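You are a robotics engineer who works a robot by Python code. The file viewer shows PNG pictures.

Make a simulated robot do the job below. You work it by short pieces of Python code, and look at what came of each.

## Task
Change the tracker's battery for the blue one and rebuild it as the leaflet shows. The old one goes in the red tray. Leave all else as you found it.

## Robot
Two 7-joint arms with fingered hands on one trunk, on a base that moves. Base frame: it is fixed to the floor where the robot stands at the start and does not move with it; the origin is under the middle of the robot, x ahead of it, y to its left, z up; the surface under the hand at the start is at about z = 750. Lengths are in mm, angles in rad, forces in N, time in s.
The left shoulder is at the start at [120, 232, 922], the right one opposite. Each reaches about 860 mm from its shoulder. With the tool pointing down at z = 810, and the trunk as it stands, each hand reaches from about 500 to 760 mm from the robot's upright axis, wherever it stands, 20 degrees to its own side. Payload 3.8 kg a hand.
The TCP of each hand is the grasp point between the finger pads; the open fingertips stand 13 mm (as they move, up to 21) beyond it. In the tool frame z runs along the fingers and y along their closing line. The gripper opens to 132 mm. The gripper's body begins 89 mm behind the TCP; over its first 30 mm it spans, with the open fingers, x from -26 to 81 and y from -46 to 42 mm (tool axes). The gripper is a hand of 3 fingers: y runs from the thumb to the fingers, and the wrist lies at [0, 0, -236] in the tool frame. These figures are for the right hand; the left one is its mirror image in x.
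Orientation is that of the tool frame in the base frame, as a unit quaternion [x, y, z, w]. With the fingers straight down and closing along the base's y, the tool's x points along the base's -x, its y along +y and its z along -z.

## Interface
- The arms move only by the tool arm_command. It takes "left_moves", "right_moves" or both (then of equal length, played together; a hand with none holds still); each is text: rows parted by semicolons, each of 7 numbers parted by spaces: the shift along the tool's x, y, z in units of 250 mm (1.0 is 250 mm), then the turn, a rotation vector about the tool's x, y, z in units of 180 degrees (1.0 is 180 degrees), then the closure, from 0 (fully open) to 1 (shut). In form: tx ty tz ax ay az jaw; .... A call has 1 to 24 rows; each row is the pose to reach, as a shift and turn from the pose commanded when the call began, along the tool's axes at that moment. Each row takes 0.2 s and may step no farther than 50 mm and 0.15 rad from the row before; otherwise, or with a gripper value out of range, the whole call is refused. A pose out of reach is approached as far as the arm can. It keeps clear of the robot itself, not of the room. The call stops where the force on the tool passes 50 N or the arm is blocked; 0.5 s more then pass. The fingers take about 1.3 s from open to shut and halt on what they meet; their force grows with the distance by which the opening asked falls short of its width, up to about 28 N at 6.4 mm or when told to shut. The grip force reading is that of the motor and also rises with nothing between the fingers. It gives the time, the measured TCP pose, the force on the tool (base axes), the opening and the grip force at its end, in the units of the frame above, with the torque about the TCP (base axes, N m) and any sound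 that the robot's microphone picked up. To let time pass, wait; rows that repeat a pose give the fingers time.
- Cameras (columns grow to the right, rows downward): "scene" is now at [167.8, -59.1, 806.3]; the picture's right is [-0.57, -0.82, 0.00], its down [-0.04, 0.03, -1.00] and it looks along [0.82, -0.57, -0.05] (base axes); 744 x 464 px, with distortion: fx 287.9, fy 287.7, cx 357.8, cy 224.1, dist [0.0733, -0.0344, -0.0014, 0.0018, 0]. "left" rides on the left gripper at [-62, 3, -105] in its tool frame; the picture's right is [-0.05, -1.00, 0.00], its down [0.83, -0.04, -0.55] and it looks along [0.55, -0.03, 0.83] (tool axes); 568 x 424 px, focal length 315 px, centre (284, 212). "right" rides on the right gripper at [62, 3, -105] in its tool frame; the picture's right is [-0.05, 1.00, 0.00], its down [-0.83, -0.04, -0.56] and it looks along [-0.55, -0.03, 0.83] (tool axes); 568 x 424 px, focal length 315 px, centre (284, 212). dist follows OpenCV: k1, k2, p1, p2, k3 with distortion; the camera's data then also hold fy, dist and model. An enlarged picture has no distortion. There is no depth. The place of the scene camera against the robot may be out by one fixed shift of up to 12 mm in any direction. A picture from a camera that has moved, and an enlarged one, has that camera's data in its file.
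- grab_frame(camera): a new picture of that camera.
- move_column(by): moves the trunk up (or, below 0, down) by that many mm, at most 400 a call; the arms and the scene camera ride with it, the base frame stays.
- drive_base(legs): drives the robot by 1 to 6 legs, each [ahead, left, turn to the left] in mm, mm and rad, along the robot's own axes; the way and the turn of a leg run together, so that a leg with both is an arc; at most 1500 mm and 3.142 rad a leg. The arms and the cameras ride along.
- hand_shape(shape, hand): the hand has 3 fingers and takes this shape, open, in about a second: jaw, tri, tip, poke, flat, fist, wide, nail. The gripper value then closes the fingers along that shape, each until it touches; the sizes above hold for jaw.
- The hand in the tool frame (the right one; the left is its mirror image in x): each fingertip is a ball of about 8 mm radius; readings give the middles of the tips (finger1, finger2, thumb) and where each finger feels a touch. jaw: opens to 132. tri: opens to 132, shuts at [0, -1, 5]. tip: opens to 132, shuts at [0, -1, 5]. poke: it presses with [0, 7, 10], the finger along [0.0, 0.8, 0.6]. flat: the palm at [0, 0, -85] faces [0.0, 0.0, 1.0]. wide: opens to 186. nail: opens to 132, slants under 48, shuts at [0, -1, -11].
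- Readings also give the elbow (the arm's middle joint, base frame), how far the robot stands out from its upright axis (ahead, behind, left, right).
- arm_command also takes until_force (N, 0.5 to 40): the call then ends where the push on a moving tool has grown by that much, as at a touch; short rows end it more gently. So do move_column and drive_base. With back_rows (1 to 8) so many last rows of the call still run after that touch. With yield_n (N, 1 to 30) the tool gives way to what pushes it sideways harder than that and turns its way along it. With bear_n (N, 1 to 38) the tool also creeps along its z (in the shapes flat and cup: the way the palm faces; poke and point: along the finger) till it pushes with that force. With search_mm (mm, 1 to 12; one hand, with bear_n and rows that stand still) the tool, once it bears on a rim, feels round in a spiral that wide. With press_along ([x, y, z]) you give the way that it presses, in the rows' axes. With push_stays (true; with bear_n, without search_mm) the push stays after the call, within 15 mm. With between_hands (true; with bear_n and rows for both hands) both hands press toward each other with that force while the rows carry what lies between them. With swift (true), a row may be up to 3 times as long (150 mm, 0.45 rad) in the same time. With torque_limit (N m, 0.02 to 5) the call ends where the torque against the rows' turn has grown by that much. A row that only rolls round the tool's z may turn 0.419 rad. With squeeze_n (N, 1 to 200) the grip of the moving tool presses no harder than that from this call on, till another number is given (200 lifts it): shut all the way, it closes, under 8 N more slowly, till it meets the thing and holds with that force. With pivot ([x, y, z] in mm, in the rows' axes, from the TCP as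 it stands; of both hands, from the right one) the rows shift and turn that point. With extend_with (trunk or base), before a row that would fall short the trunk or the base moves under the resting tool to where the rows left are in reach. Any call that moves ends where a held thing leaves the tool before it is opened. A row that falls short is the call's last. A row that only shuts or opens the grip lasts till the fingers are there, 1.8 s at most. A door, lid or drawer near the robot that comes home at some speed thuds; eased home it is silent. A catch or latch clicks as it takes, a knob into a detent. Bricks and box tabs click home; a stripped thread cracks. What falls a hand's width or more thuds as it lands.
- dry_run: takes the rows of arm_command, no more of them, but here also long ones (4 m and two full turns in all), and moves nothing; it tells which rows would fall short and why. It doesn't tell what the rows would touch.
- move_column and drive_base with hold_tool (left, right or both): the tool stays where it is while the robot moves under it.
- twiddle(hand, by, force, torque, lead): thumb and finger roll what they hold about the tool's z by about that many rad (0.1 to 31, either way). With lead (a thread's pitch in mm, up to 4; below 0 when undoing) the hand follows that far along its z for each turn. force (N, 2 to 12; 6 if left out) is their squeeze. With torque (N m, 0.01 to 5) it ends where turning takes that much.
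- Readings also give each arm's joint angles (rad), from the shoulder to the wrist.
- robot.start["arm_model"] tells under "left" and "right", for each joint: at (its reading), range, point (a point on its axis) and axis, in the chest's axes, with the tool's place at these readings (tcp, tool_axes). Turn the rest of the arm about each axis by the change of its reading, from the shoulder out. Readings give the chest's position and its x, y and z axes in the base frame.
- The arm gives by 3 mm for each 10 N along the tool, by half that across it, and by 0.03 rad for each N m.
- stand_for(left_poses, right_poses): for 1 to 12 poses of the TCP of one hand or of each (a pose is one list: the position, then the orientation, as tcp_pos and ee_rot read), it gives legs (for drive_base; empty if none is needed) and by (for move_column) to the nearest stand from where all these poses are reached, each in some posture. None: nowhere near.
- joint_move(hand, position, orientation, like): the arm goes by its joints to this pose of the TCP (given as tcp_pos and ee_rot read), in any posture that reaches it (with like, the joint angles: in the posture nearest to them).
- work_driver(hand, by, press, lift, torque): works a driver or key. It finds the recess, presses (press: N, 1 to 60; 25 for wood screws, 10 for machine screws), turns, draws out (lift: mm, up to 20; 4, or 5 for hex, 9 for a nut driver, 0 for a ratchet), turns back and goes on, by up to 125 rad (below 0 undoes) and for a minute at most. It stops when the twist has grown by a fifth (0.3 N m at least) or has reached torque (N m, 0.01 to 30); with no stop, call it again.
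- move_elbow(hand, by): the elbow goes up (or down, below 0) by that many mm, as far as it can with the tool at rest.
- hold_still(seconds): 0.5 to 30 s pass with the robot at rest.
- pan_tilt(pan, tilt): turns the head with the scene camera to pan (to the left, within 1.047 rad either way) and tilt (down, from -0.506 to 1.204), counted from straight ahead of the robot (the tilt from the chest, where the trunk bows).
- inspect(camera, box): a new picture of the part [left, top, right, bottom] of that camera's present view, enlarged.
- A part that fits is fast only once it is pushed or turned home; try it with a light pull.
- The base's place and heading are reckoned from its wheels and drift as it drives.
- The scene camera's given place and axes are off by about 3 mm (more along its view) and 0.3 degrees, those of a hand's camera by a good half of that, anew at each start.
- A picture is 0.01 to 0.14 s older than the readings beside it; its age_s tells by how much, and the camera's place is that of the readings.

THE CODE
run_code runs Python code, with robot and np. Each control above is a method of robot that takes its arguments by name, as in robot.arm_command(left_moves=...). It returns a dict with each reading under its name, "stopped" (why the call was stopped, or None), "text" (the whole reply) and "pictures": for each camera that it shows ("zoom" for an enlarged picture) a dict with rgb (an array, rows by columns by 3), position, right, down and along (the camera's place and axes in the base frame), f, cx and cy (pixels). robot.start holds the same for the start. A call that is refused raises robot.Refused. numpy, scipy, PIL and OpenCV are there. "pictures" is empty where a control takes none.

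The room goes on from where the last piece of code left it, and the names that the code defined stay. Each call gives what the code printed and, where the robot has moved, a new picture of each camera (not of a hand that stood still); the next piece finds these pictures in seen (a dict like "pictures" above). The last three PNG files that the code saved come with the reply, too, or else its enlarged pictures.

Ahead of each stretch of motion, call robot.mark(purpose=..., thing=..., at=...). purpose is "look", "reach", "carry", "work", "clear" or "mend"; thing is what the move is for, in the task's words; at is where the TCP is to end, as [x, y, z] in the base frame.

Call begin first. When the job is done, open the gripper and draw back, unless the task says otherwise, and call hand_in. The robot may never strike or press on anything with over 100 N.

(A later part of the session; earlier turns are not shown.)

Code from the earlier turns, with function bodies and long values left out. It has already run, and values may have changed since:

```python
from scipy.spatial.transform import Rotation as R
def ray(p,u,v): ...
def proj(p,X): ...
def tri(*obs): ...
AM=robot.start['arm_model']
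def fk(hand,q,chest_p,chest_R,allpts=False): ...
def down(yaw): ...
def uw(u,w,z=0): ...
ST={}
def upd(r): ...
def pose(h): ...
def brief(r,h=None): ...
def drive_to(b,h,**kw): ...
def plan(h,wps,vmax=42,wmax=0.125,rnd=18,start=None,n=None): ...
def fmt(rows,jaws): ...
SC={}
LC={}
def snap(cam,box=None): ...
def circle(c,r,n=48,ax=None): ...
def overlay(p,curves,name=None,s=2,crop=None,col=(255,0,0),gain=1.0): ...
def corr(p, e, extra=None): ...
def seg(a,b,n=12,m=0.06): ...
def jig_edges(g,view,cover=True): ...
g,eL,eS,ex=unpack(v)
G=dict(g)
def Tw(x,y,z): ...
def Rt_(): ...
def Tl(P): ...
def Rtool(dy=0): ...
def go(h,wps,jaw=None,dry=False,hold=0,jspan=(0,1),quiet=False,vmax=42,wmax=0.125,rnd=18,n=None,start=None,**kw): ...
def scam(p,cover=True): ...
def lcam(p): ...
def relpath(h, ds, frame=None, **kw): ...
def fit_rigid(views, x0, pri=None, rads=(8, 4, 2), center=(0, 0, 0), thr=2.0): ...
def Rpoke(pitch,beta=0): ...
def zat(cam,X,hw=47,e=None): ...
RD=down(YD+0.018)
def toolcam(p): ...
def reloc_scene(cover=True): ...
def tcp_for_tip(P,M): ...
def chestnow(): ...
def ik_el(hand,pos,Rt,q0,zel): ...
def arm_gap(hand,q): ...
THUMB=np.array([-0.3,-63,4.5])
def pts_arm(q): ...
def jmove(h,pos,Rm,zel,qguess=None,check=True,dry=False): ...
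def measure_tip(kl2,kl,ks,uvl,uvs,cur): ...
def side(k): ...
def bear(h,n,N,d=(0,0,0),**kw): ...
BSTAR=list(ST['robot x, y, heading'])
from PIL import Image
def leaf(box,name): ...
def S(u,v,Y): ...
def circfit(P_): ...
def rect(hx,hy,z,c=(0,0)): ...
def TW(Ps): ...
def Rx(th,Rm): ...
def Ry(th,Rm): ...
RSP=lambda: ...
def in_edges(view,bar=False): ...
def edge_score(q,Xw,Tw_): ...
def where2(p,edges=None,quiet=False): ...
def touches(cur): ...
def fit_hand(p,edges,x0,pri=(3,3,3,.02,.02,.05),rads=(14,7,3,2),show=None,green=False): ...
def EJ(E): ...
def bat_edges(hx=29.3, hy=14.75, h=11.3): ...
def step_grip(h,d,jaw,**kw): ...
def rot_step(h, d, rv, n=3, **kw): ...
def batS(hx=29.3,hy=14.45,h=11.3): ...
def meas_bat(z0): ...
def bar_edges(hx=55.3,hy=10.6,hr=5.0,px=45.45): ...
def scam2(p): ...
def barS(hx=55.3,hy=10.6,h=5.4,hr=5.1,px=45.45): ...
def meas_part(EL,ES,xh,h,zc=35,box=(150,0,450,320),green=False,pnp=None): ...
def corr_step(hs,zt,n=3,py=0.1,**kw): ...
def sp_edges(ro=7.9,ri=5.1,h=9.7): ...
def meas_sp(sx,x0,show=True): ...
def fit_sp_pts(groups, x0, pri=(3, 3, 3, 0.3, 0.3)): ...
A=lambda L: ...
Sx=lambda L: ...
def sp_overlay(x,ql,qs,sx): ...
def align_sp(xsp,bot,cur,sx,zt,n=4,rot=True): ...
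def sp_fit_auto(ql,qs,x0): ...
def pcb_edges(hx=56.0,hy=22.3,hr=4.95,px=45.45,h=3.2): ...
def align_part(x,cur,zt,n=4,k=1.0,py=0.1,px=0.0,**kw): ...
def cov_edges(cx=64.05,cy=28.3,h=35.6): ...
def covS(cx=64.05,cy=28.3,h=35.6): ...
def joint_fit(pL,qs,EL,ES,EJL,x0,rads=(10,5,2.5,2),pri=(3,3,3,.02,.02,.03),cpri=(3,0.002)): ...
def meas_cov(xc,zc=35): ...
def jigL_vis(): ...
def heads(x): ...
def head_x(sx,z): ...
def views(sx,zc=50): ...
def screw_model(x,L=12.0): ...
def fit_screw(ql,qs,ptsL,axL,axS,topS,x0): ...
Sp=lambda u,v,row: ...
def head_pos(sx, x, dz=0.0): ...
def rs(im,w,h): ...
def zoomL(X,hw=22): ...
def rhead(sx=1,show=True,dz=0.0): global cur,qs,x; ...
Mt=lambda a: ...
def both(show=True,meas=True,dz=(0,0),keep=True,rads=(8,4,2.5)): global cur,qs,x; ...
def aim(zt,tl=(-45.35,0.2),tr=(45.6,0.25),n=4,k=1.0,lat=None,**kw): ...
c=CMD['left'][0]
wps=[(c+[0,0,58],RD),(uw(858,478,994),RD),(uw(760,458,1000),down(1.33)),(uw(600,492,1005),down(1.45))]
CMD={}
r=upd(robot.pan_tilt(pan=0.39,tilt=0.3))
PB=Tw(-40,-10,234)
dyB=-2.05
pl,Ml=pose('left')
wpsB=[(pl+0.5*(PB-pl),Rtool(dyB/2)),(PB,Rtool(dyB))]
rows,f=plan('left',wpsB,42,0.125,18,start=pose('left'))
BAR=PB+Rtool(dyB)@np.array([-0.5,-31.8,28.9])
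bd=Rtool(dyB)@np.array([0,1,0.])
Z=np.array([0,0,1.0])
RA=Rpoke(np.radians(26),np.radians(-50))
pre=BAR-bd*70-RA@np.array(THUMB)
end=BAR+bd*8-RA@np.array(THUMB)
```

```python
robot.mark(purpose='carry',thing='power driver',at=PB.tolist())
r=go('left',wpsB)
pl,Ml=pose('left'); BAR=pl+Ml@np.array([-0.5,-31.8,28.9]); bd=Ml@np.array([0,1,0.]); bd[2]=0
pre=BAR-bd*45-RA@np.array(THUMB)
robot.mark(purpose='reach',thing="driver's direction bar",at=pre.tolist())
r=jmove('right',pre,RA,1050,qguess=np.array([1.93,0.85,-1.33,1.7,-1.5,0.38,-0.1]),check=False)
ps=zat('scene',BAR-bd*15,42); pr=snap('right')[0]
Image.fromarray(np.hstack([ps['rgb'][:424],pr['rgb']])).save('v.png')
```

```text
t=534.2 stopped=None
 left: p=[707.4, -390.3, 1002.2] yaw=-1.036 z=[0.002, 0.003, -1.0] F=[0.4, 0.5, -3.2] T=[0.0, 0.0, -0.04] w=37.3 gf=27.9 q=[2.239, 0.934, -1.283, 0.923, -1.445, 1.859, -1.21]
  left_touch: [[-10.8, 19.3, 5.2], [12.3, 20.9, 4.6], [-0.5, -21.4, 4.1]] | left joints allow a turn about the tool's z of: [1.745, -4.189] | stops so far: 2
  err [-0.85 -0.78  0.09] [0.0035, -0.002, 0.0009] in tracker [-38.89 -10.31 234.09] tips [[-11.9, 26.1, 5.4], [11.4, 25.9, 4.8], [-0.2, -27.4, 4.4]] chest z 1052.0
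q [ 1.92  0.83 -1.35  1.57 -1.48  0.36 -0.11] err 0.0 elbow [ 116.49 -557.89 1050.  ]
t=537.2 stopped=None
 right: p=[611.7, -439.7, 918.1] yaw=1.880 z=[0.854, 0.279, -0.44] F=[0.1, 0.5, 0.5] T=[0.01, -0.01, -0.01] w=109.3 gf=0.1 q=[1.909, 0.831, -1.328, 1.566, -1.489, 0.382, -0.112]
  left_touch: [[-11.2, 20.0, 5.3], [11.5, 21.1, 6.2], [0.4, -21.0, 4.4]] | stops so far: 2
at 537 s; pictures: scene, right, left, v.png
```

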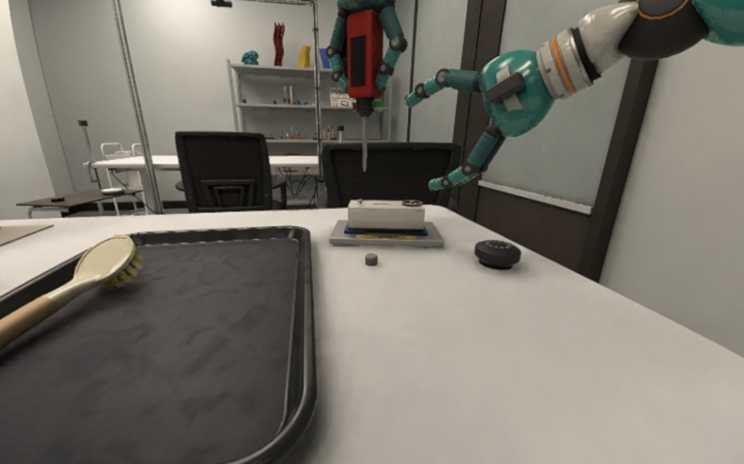

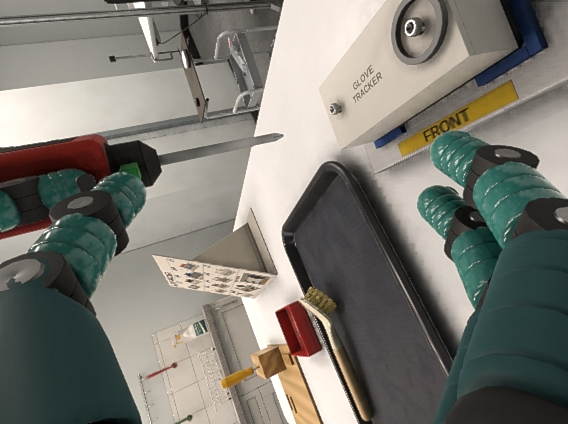

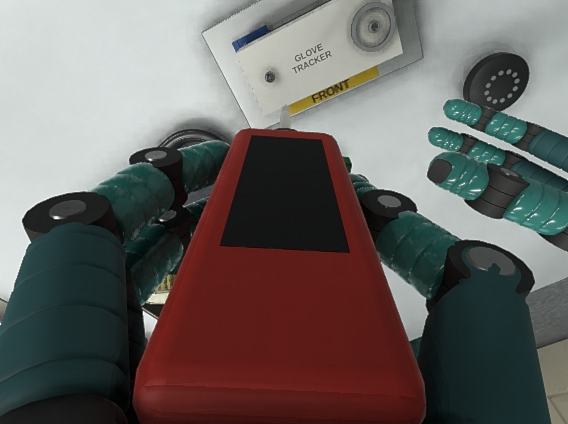

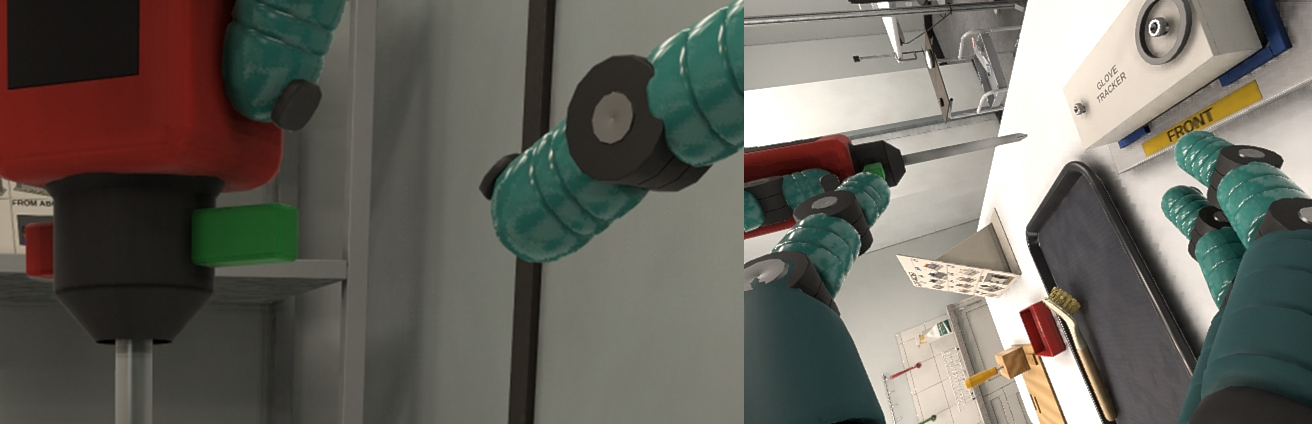

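```python
pr_,Mr=pose('right'); TH=pr_+Mr@np.array(ST['right_fingertips'][2]); print(Tl(TH),Tl(BAR))
qs_=corr(ps,eS); zl=snap('left',[325,120,485,240])[0]; ql_=corr(zl,eL)
def ring3(c,r,n): 
    n=n/np.linalg.norm(n); a=np.cross(n,[0.3,0.2,1]); a/=np.linalg.norm(a); b=np.cross(n,a); t=np.linspace(0,2*np.pi,40); return c+r*(np.outer(np.cos(t),a)+np.outer(np.sin(t),b))
ims=[]
for q in (qs_,ql_):
    ims.append(overlay(q,[ring3(TH,8,TH-q['position']),[BAR],np.array([BAR,BAR-bd*45])],None,s=1)[:424])
Image.fromarray(np.hstack(ims)).save('v.png')
```

```text
[ 30.08 -44.61 205.08] [-10.54 -24.5  205.07]
at 537 s; pictures: v.png
```

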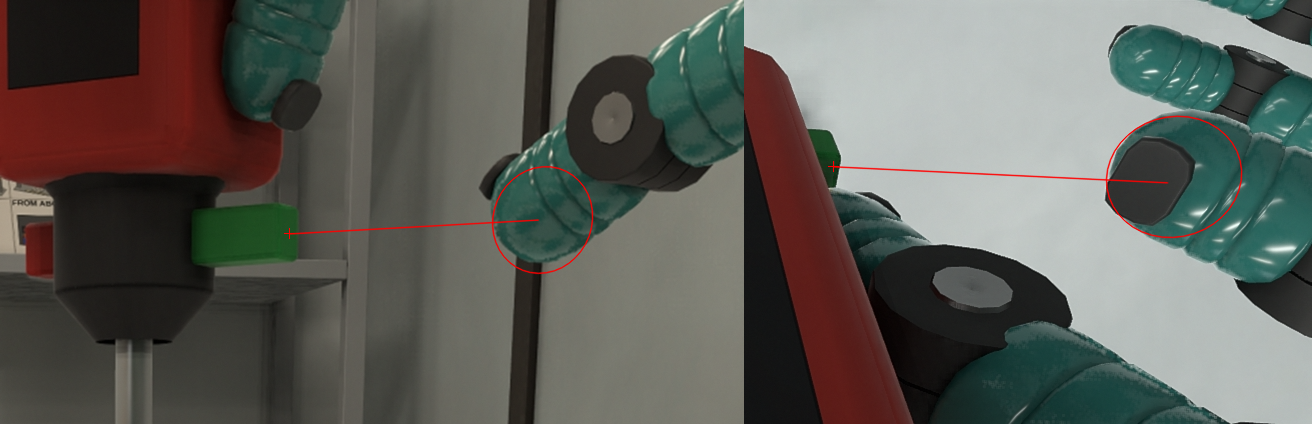

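```python
robot.mark(purpose='work',thing="driver's direction bar",at=(pr_+bd*47).tolist())
dz=np.array([0,0,-2.0])
steps=[bd*s+dz*min(1,s/15) for s in (5,10,15,20,25,30,34,38,41,44,47,50)]
r=relpath('right',steps,frame=np.eye(3),until_force=7)
print(r['text'][-400:])
ps=zat('scene',BAR+bd*20,42); Image.fromarray(ps['rgb']).save('v.png')
```

```text
t=540.1 stopped=None
 right: p=[653.3, -416.8, 915.6] yaw=1.883 z=[0.856, 0.278, -0.435] F=[-5.1, -2.0, 0.1] T=[0.1, -0.26, 0.04] w=109.0 gf=0.0 q=[1.944, 0.693, -1.344, 1.44, -1.534, 0.375, -0.065]
  left_touch: [[-10.7, 21.4, 5.1], [12.3, 20.9, 4.8], [0.4, -20.4, 3.8]] | right_touch: [-, -, [-4.7, -68.6, 13.4]] | right joints allow a turn about the tool's z of: [5.411, -2.967] | heard: click | stops so far: 2
  in tracker [ 12.21 -42.21 147.49]
0.2, 1044.6]
right joints allow a turn about the tool's z of: [5.411, -2.967]
trunk travel left (down, up): [-351.0, 130.0]
robot x, y, heading: [121.9, -36.9, -0.878]
stands out: [735.0, 280.0, 408.0, 357.0]
chest position: [151.1, -70.5, 1052.3]
chest axes: [[0.5558, -0.6767, -0.4829], [0.7727, 0.6347, -0.0001], [0.3066, -0.3731, 0.8757]]
head pan, tilt: [0.389, 0.3]
heard: click
stops so far: 2
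at 540 s; pictures: scene, right, v.png
```

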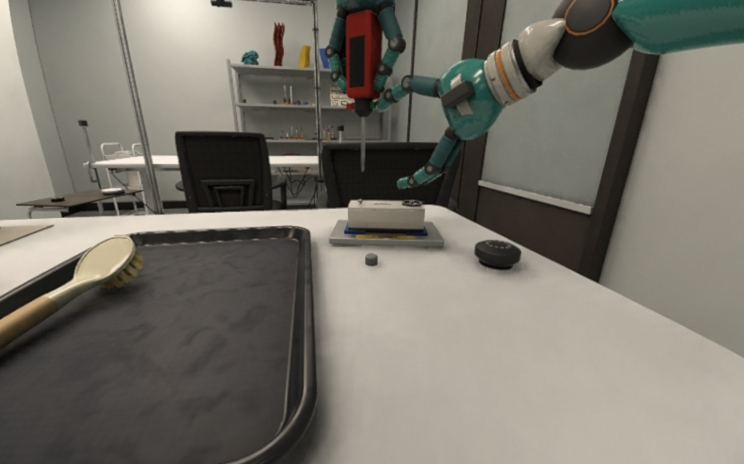

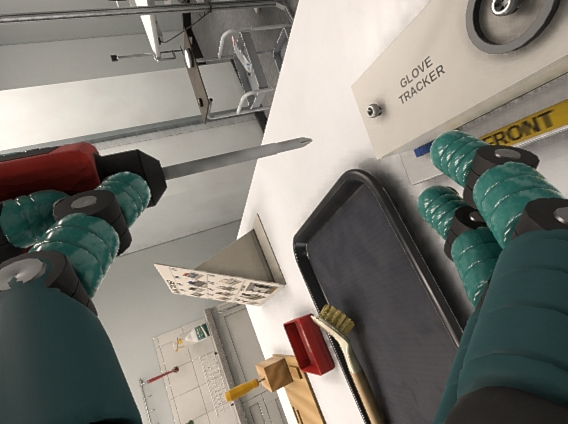

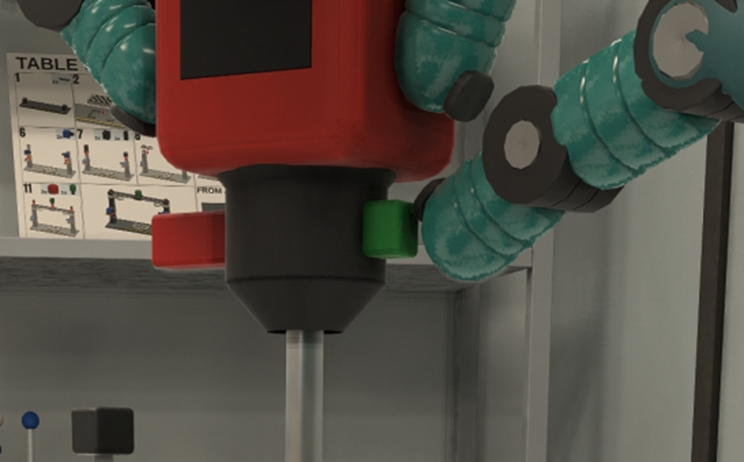

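```python
qW=np.array([2.707,2.026,-2.073,2.159,-0.923,1.023,-0.707]); cp,cR=chestnow(); pW,RW,PW=fk('right',qW,cp,cR,True); print(Tl(pW),PW[3])
robot.mark(purpose='clear',thing="driver's direction bar",at=pW.tolist())
r=relpath('right',[-bd*s for s in (8,25,50)],frame=np.eye(3))
r=jmove('right',pW,RW,PW[3][2],qguess=qW,check=True)
p,_=snap('left'); Image.fromarray(p['rgb']).save('l.png')
```

```text
[ 351.72 -363.09  192.58] [-222.35 -478.84 1129.93]
t=541.1 stopped=None
 right: p=[610.7, -438.4, 917.2] yaw=1.878 z=[0.853, 0.277, -0.441] F=[0.6, -1.0, 0.8] T=[0.02, -0.01, 0.03] w=109.8 gf=0.0 q=[1.901, 0.831, -1.319, 1.571, -1.51, 0.386, -0.099]
  left_touch: [[-10.5, 21.2, 4.8], [12.1, 21.2, 4.4], [0.5, -20.2, 3.7]] | right joints allow a turn about the tool's z of: [5.411, -2.793] | stops so far: 2
  in tracker [ 53.08 -66.94 149.09]
q [ 2.71  2.03 -2.07  2.16 -0.92  1.02 -0.71] err 0.0 elbow [-222.35 -478.89 1129.93]
   0.1 gap 296 tcp T [103.   -76.69 156.43] uw [-271.66  695.84  924.55]
   0.25 gap 333 tcp T [ 177.77 -101.59  168.3 ] uw [-338.4   653.94  936.42]
   0.5 gap 389 tcp T [ 287.27 -171.22  188.7 ] uw [-428.28  560.34  956.81]
   0.75 gap 419 tcp T [ 350.68 -266.21  197.17] uw [-467.37  453.02  965.29]
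   1 gap 414 tcp T [ 351.72 -363.09  192.58] uw [-445.41  358.65  960.7 ]
t=544.1 stopped=None
 right: p=[201.5, -535.6, 961.3] yaw=1.898 z=[0.607, 0.204, -0.768] F=[0.6, -0.2, -0.2] T=[0.05, -0.01, -0.01] w=109.8 gf=0.0 q=[2.356, 2.018, -1.71, 2.164, -0.866, 1.011, -0.724]
  left_touch: [[-11.3, 21.1, 5.1], [12.5, 21.0, 4.5], [0.4, -21.6, 4.1]] | stops so far: 2
at 544 s; pictures: scene, right, l.png
```

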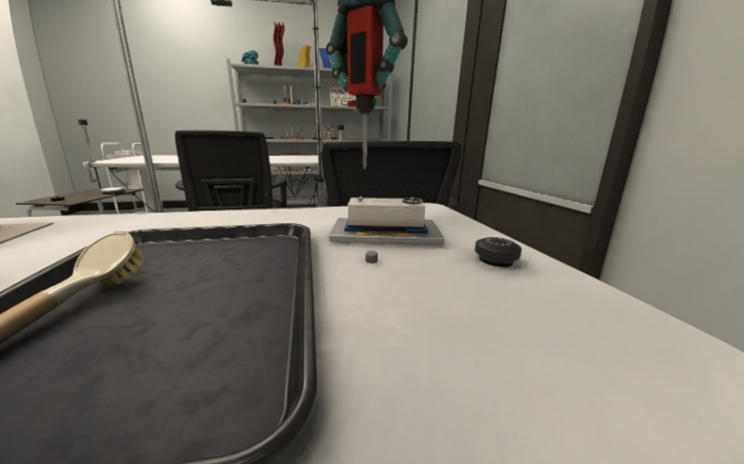

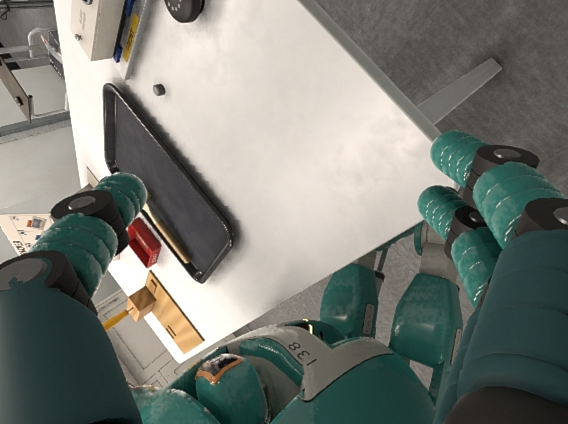

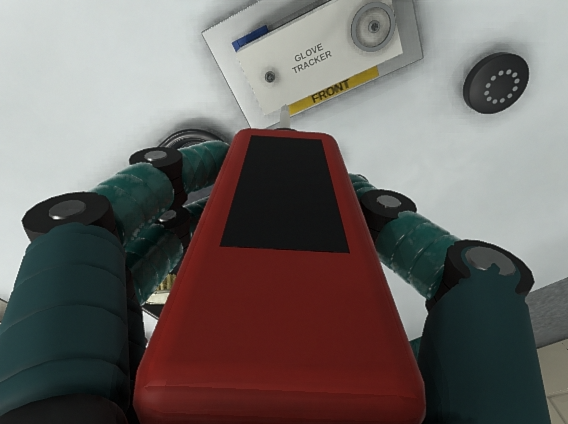

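```python
TIP=np.array([-1.0,0.8,130.3])
Mg=Rtool(0); Pg=tcp_for_tip(Tw(-45.4,0.25,62),Mg)
pl,Ml=pose('left')
robot.mark(purpose='reach',thing='left screw',at=Pg.tolist())
r=go('left',[(pl+0.45*(Pg-pl),Rtool(dyB/2)),(Pg,Mg)],wmax=0.14)
LC['a']=snap('left',[150,0,420,200])[0]; LC['z']=snap('left',[245,75,325,135])[0]; SC['a']=zat('scene',Tw(0,0,35),58); SC['z']=zat('scene',Tw(-45.4,0,60),10)
Image.fromarray(np.vstack([np.hstack([LC['a']['rgb'],SC['a']['rgb'][:424]]),np.hstack([LC['z']['rgb'],SC['z']['rgb'][:424]])])).save('v.png')
```

```text
t=548.5 stopped=None
 left: p=[720.7, -391.2, 960.5] yaw=1.012 z=[0.004, -0.003, -1.0] F=[-1.3, 0.8, -3.7] T=[0.02, 0.03, -0.04] w=37.1 gf=28.3 q=[2.197, 0.958, -1.335, 0.962, -1.429, 1.768, 0.833]
  left_touch: [[-10.8, 21.2, 5.3], [11.7, 21.3, 4.9], [-0.3, -20.9, 3.9]] | left joints allow a turn about the tool's z of: [3.84, -2.094] | stops so far: 2
  err [0.75 0.43 0.09] [-0.0025, -0.0037, -0.0012] in tracker [-45.16   1.46 192.39] tips [[-11.9, 26.1, 5.4], [11.4, 25.9, 4.8], [-0.2, -27.4, 4.4]] chest z 1048.1
at 549 s; pictures: scene, left, v.png
```

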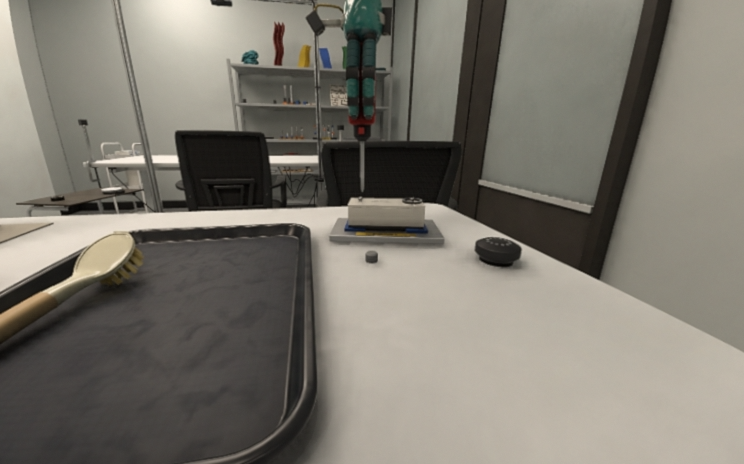

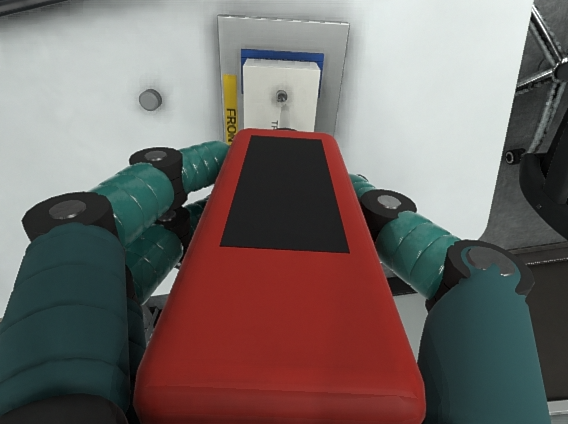

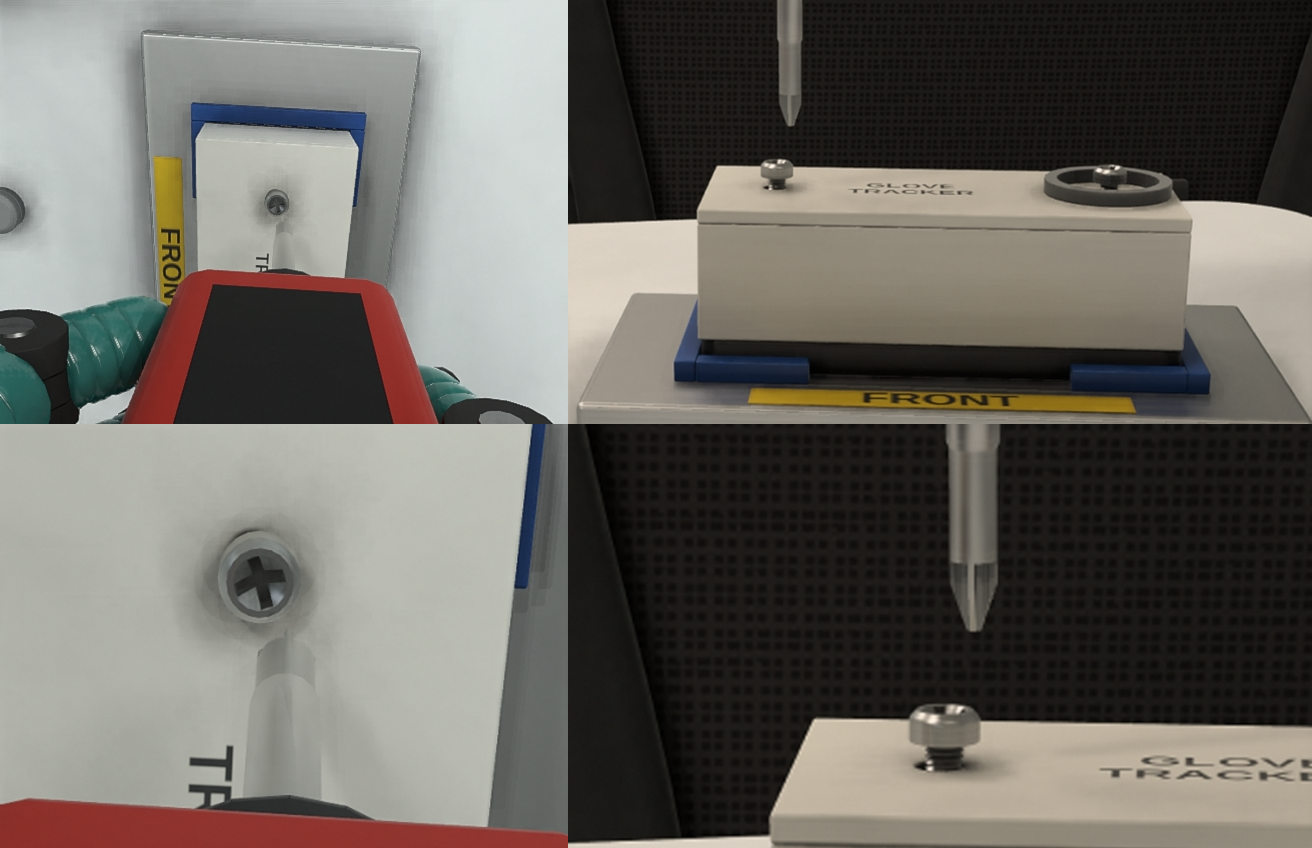

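```python
z=snap('left',[262,88,306,121])[0]; LC['z2']=z
g=z['rgb'].astype(float); g=np.clip((g-90)*2.3,0,255).astype('u1')
Image.fromarray(g).resize((1136,848),Image.BICUBIC).save('l.png')
```

```text
at 549 s; pictures: l.png
```

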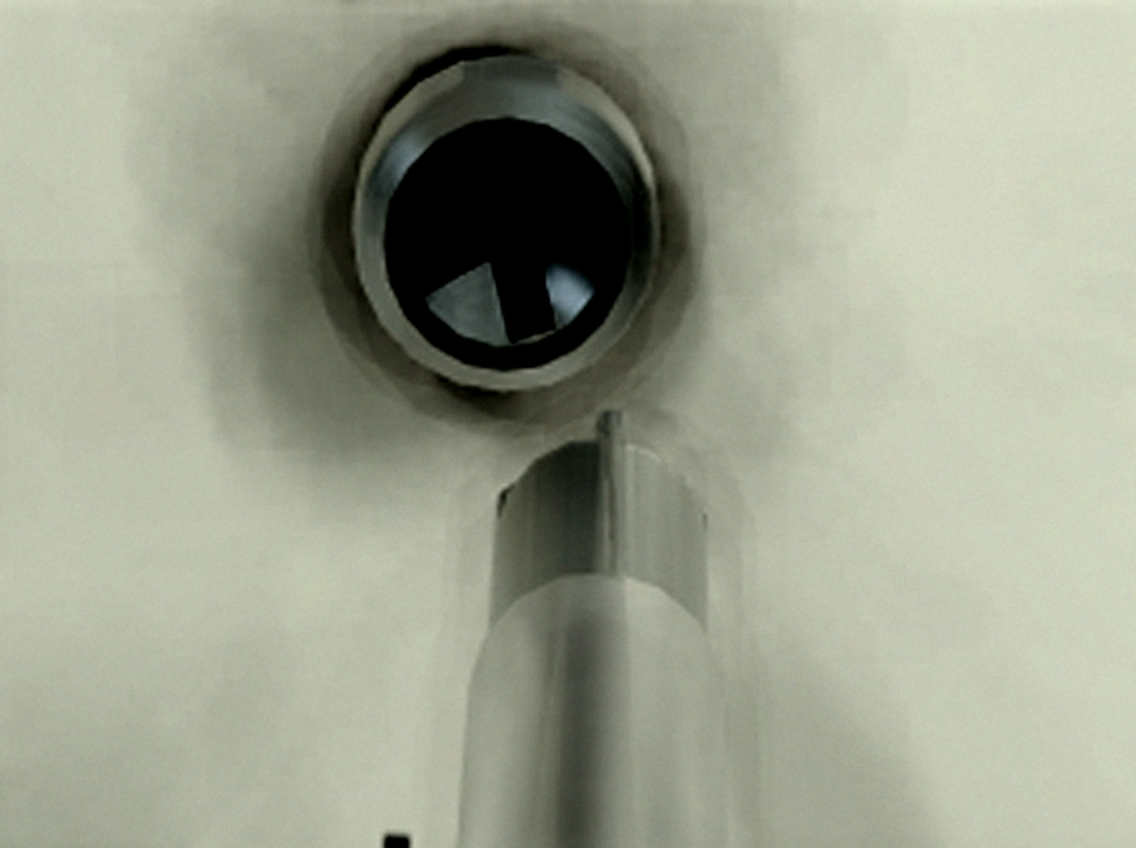

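```python
cur=where2(LC['a'],edges=jig_edges(G,'L',True)); LC['z2']['x']=LC['a']['x']; ql=lcam(LC['z2'])
qa=scam(SC['a']); qs=corr(SC['z'],eS,SC['a']['x'])
Hd,e=tri((ql,508/2,243/2),(qs,376.5,285)); print('head',Tl(Hd).round(2),np.round(e,2))
o1,d1=ray(ql,592/2,800/2); _,d2=ray(ql,602/2,520/2); nn=np.cross(d1,d2); nn/=np.linalg.norm(nn)
o3,d3=ray(qs,406,207); Xt=o3+d3*((o1-o3)@nn)/(d3@nn); print('tip',Tl(Xt).round(2),'proj',proj(ql,Xt)*2)
TIP=cur[1].T@(Xt-cur[0]); print('TIP',TIP.round(2))
```

```text
PnP tcp [-43.87   0.43 192.94] rot [0.0038, 0.0016, -0.0018] | cam-read [-43.78   0.11 193.73] | read [-45.16   1.46 192.39] | n 120 score 92 rms 0.69
scene fit [-0.04  0.36 -0.25] 158 0.88
head [-45.12   0.57  52.72] [0.12 0.12]
tip [-41.49   3.44  62.21] proj [603.79 469.83]
TIP [  2.58  -2.51 130.74]
at 549 s; pictures: none, as the robot has not moved
```

```python
qz=corr(zat('scene',Tw(-42,3,105),55),eS,SC['a']['x'])
E=EJ([seg((s*3.2,0,26),(s*3.2,0,75),14) for s in (-1,1)]+[seg((s*2.95,0,10),(s*2.95,0,20),5) for s in (-1,1)])
tp=Tl(Xt)
y,W=fit_rigid([(qz,E)],[*tp,0,0,0],pri=[0.3,0.001,0.001,1e-4,0.05,1e-4],rads=(8,4,2))
overlay(qz,[W(np.array([[0,0,0],[0,0,90.]]))],'v.png',s=2)
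nl=nn@Rt_(); ax=np.array([y[4],0,1.0]); ax[1]=-(nl[0]*ax[0]+nl[2])/nl[1]; print('axis',ax.round(4),nl.round(3))
print('axis through TCP level',(cur[1].T@(Xt+Rt_()@ax*130-cur[0])).round(2))
```

```text
fit [-41.57, 3.44, 62.21] [0.0, -0.0079, 0.0] n [38] rms 0.93
axis [-0.01 -0.02  1.  ] [-0.01  1.    0.02]
axis through TCP level [ 1.35 -0.21  0.73]
at 549 s; pictures: v.png
```

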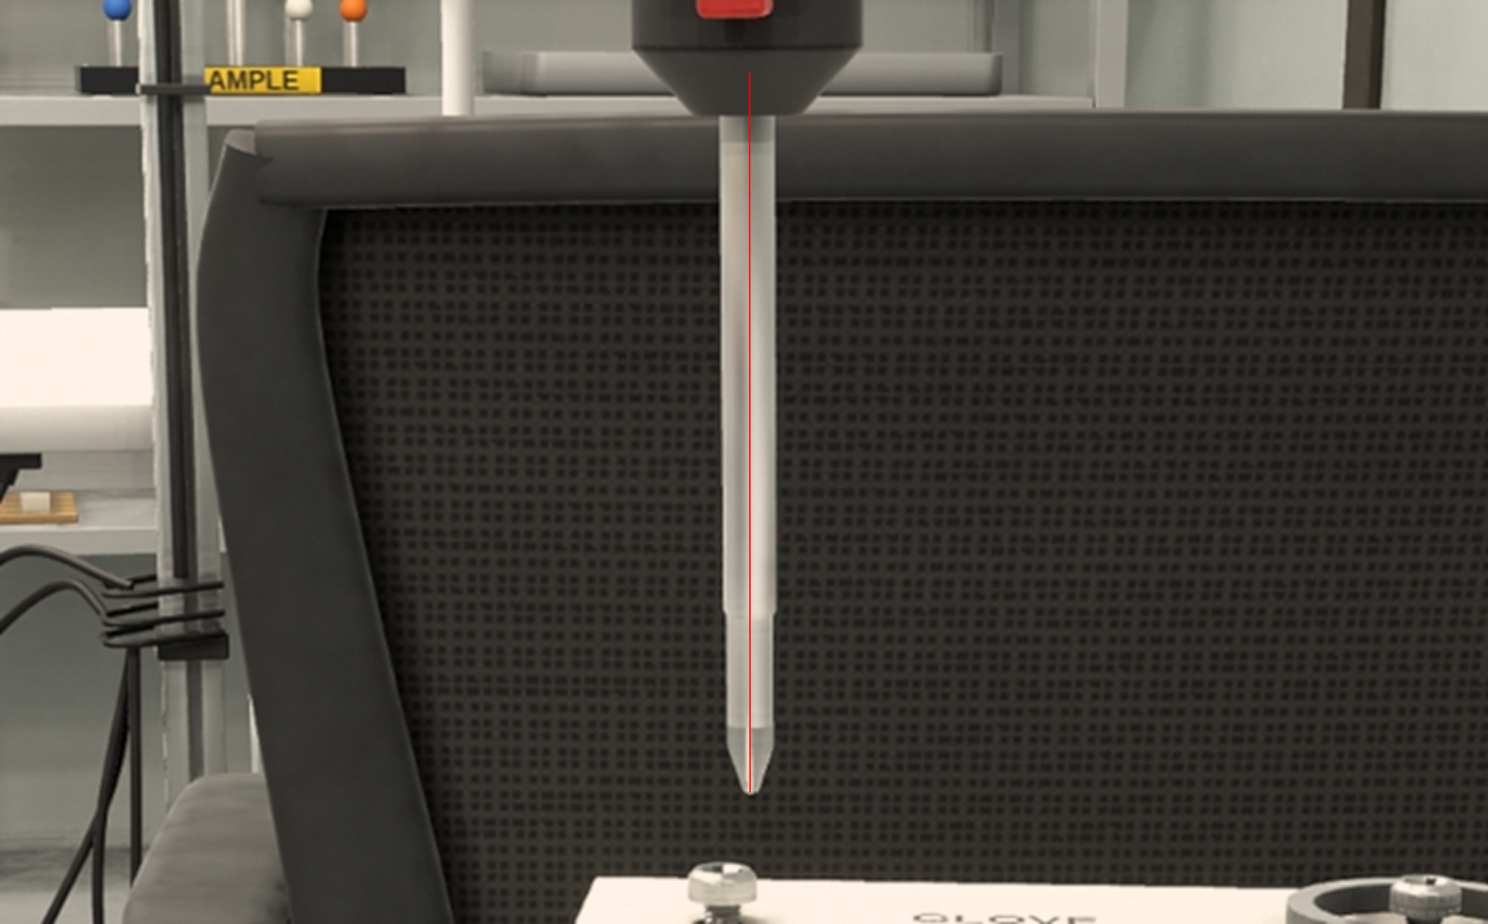

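```python
AXT=cur[1].T@Rt_()@(ax/np.linalg.norm(ax))   # driver's up axis in the tool frame
HEAD={-1:Tl(Hd)}
def tip_to(P,cur,k=1.0,n=3,**kw):
    a=Rt_().T@cur[1]@AXT; rv=np.cross(a,[0,0,1.])*k
    t=Tl(cur[0]); v=R.from_rotvec(rv).as_matrix()@(Rt_().T@cur[1]@TIP); d=np.array(P)-v-t; print('d',d.round(2),'rv',rv.round(4))
    return rot_step('left',d,rv,n=n,**kw)
def tip_look(sx):
    global cur,ql,qs
    LC['a']=snap('left',[150,0,420,200])[0]; cur=where2(LC['a'],edges=jig_edges(G,'L',True)); SC['a']=zat('scene',Tw(0,0,35),58); scam(SC['a'])
    z=snap('left',[262,82,306,115])[0]; z['x']=LC['a']['x']; ql=lcam(z); qs=corr(zat('scene',Tw(sx*45.4,0,55),9),eS,SC['a']['x'])
    Xt=cur[0]+cur[1]@TIP; print('tip by PnP',Tl(Xt).round(2),'axis',(Rt_().T@cur[1]@AXT).round(4))
    cs=[np.array([Xt,Xt+cur[1]@AXT*15]),np.array([Tw(*(HEAD[sx]+[0,0,s])) for s in (0,10)]),np.array([Tw(*X) for X in circle(tuple(HEAD[sx]),3.55)])]
    g=dict(ql); g['rgb']=np.clip((ql['rgb'].astype(float)-50)*1.6,0,255).astype('u1')
    Image.fromarray(np.hstack([overlay(g,cs,None,s=1),overlay(qs,cs,None,s=1)[19:443]])).save('v.png'); return Tl(Xt)
robot.mark(purpose='reach',thing='left screw',at=tcp_for_tip(Tw(*(HEAD[-1]+[0,0,4])),cur[1]).tolist())
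r=tip_to(HEAD[-1]+[0,0,4],cur)
tp=tip_look(-1)
```

```text
d [-2.59 -0.05 -5.44] rv [-0.02  0.01  0.  ]
t=549.4 stopped=None
 left: p=[721.3, -390.8, 955.8] yaw=1.013 z=[-0.014, 0.017, -1.0] F=[0.6, 1.2, -3.6] T=[0.02, 0.03, 0.04] w=37.1 gf=28.5 q=[2.19, 0.942, -1.339, 0.925, -1.424, 1.782, 0.81]
  left_touch: [[-11.0, 21.4, 4.9], [11.5, 20.6, 4.7], [0.3, -20.9, 3.4]] | left joints allow a turn about the tool's z of: [3.665, -2.094] | stops so far: 2
  in tracker [-45.82   1.75 187.69] F [-1.3 -0.1 -3.6]
PnP tcp [-46.11   0.65 188.05] rot [-0.0183, 0.0096, 0.0002] | cam-read [-47.04   2.7  188.29] | read [-45.82   1.75 187.69] | n 115 score 87 rms 0.71
scene fit [-0.01  0.37 -0.38] 157 0.88
tip by PnP [-44.79   0.76  57.27] axis [0. 0. 1.]
at 549 s; pictures: scene, left, v.png
```

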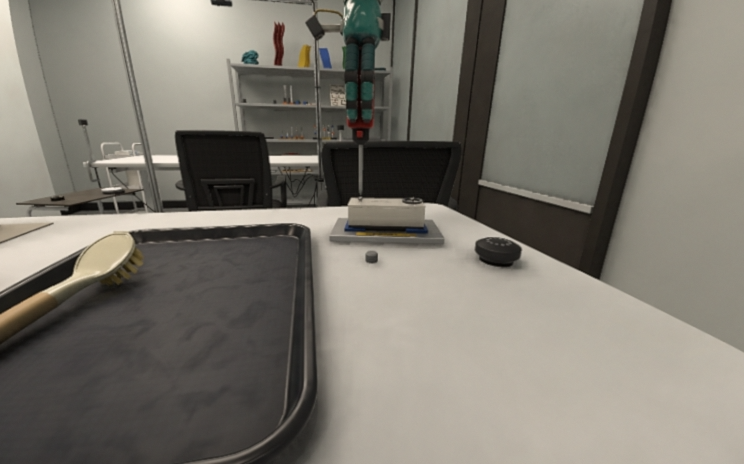

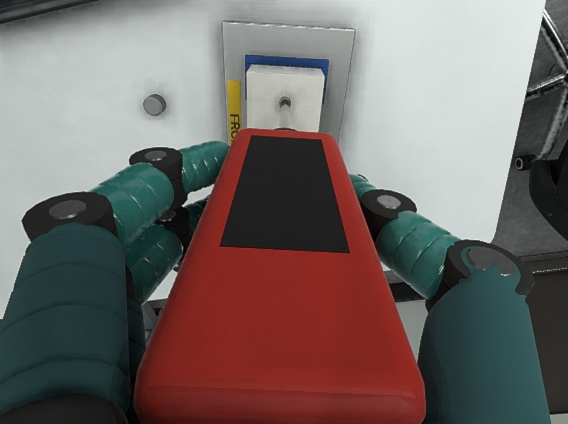

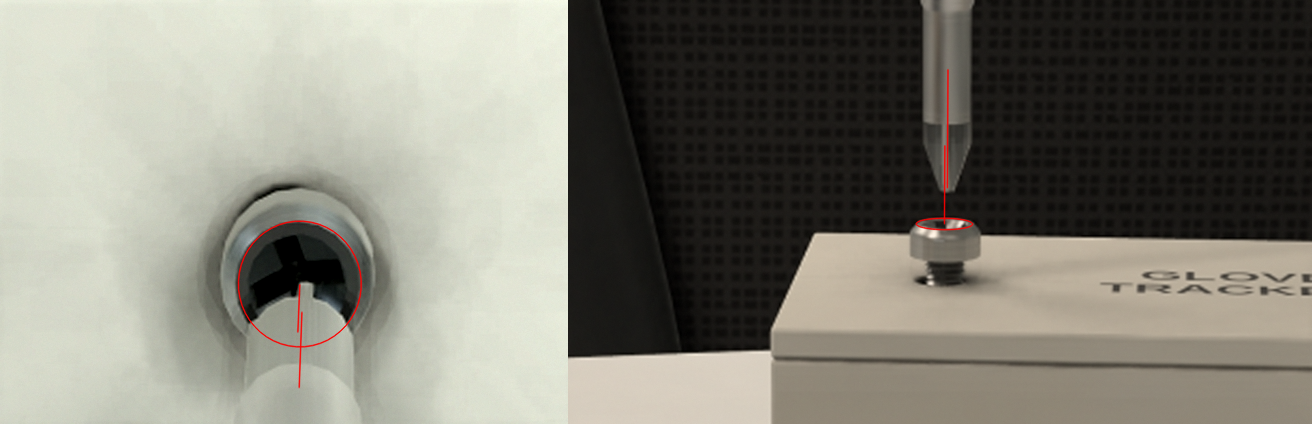

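```python
robot.mark(purpose='work',thing='left screw',at=(pose('left')[0]+[0,0,-9]).tolist())
r=upd(robot.work_driver(hand='left',by=45,press=17,lift=8)); CMD['left']=None; brief(r,'left')
tp=tip_look(-1)
```

```text
t=576.6 stopped=the bit climbs out: the screw is home, or wants a harder push
 left: p=[722.4, -393.8, 942.6] yaw=1.022 z=[-0.017, 0.034, -0.999] F=[0.0, 0.0, -4.7] T=[0.06, -0.01, 0.16] w=39.0 gf=27.6 q=[2.175, 0.911, -1.344, 0.88, -1.435, 1.78, 0.798]
  left_touch: [[-12.3, 21.2, 5.3], [10.7, 20.8, 5.2], [-0.3, -21.4, 3.7]] | stops so far: 2 | turned: 0.0 | stopped: the bit climbs out: the screw is home, or wants a harder push
PnP tcp [-43.63   3.99 175.63] rot [-0.0325, 0.021, 0.0095] | cam-read [-43.3    4.81 175.63] | read [-43.85   4.27 174.49] | n 114 score 82 rms 0.82
scene fit [ 0.03  0.18 -0.2 ] 157 0.88
tip by PnP [-43.79   2.26  44.85] axis [0.01 0.01 1.  ]
at 577 s; pictures: scene, left, v.png
```

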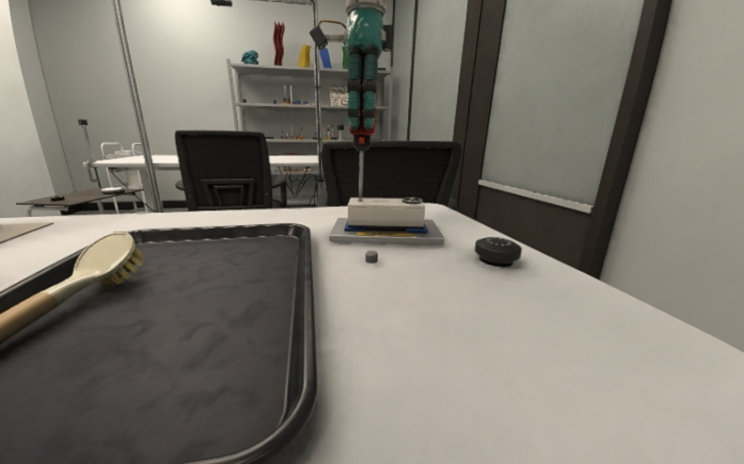

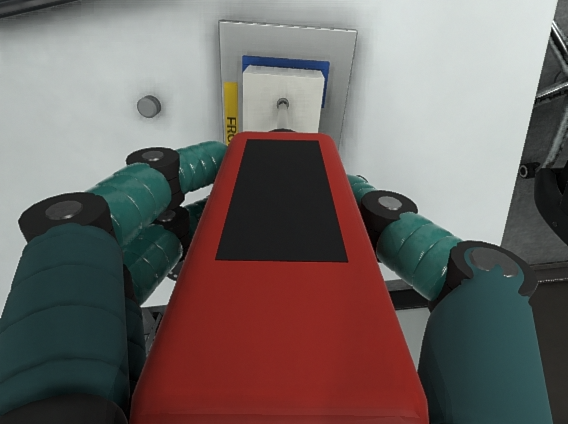

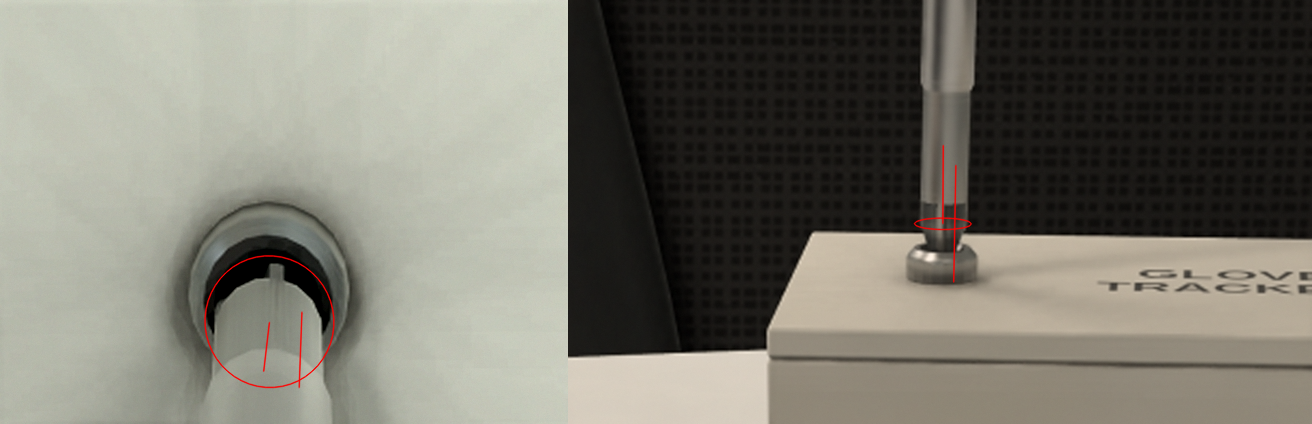

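```python
ps=zat('scene',Tw(-45.4,0,52),9); Image.fromarray(ps['rgb']).save('l.png')
p0,M0=pose('left'); tipnow=np.array([-45.1,0.6,47.3]); HEAD[1]=np.array([45.6,0.4,52.7])
dd=Rt_()@(HEAD[1]+[0,0,7]-tipnow); print(dd@Rt_())
robot.mark(purpose='reach',thing='right screw',at=(p0+dd).tolist())
r=relpath('left',[(0,0,3),(0,0,9),(3,0,15),(20,0,17),(50,-0.1,17),(76,-0.2,16),(88,-0.2,13.5),(90.7,-0.2,12.4)])
LC['a']=snap('left',[150,0,420,200])[0]; SC['a']=zat('scene',Tw(0,0,35),58)
z=snap('left',[262,82,306,115])[0]; LC['z2']=z; SC['z']=zat('scene',Tw(45.4,0,57),9)
g=np.clip((z['rgb'].astype(float)-30)*1.5,0,255).astype('u1')
Image.fromarray(np.vstack([np.hstack([LC['a']['rgb'],SC['a']['rgb'][:424]]),np.hstack([g,SC['z']['rgb'][:424]])])).save('v.png')
```

```text
[90.7 -0.2 12.4]
t=578.9 stopped=None
 left: p=[675.1, -471.4, 955.0] yaw=1.018 z=[-0.013, 0.036, -0.999] F=[0.0, 0.3, -3.2] T=[0.02, 0.02, 0.01] w=38.3 gf=28.2 q=[2.283, 0.483, -1.377, 0.253, -1.48, 1.813, 0.602]
  left_touch: [[-12.2, 20.9, 4.9], [11.3, 20.2, 4.9], [0.3, -21.2, 2.6]] | left joints allow a turn about the tool's z of: [3.491, -2.443] | stops so far: 2
  in tracker [ 47.02   5.17 186.89]
at 579 s; pictures: scene, left, l.png, v.png
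```

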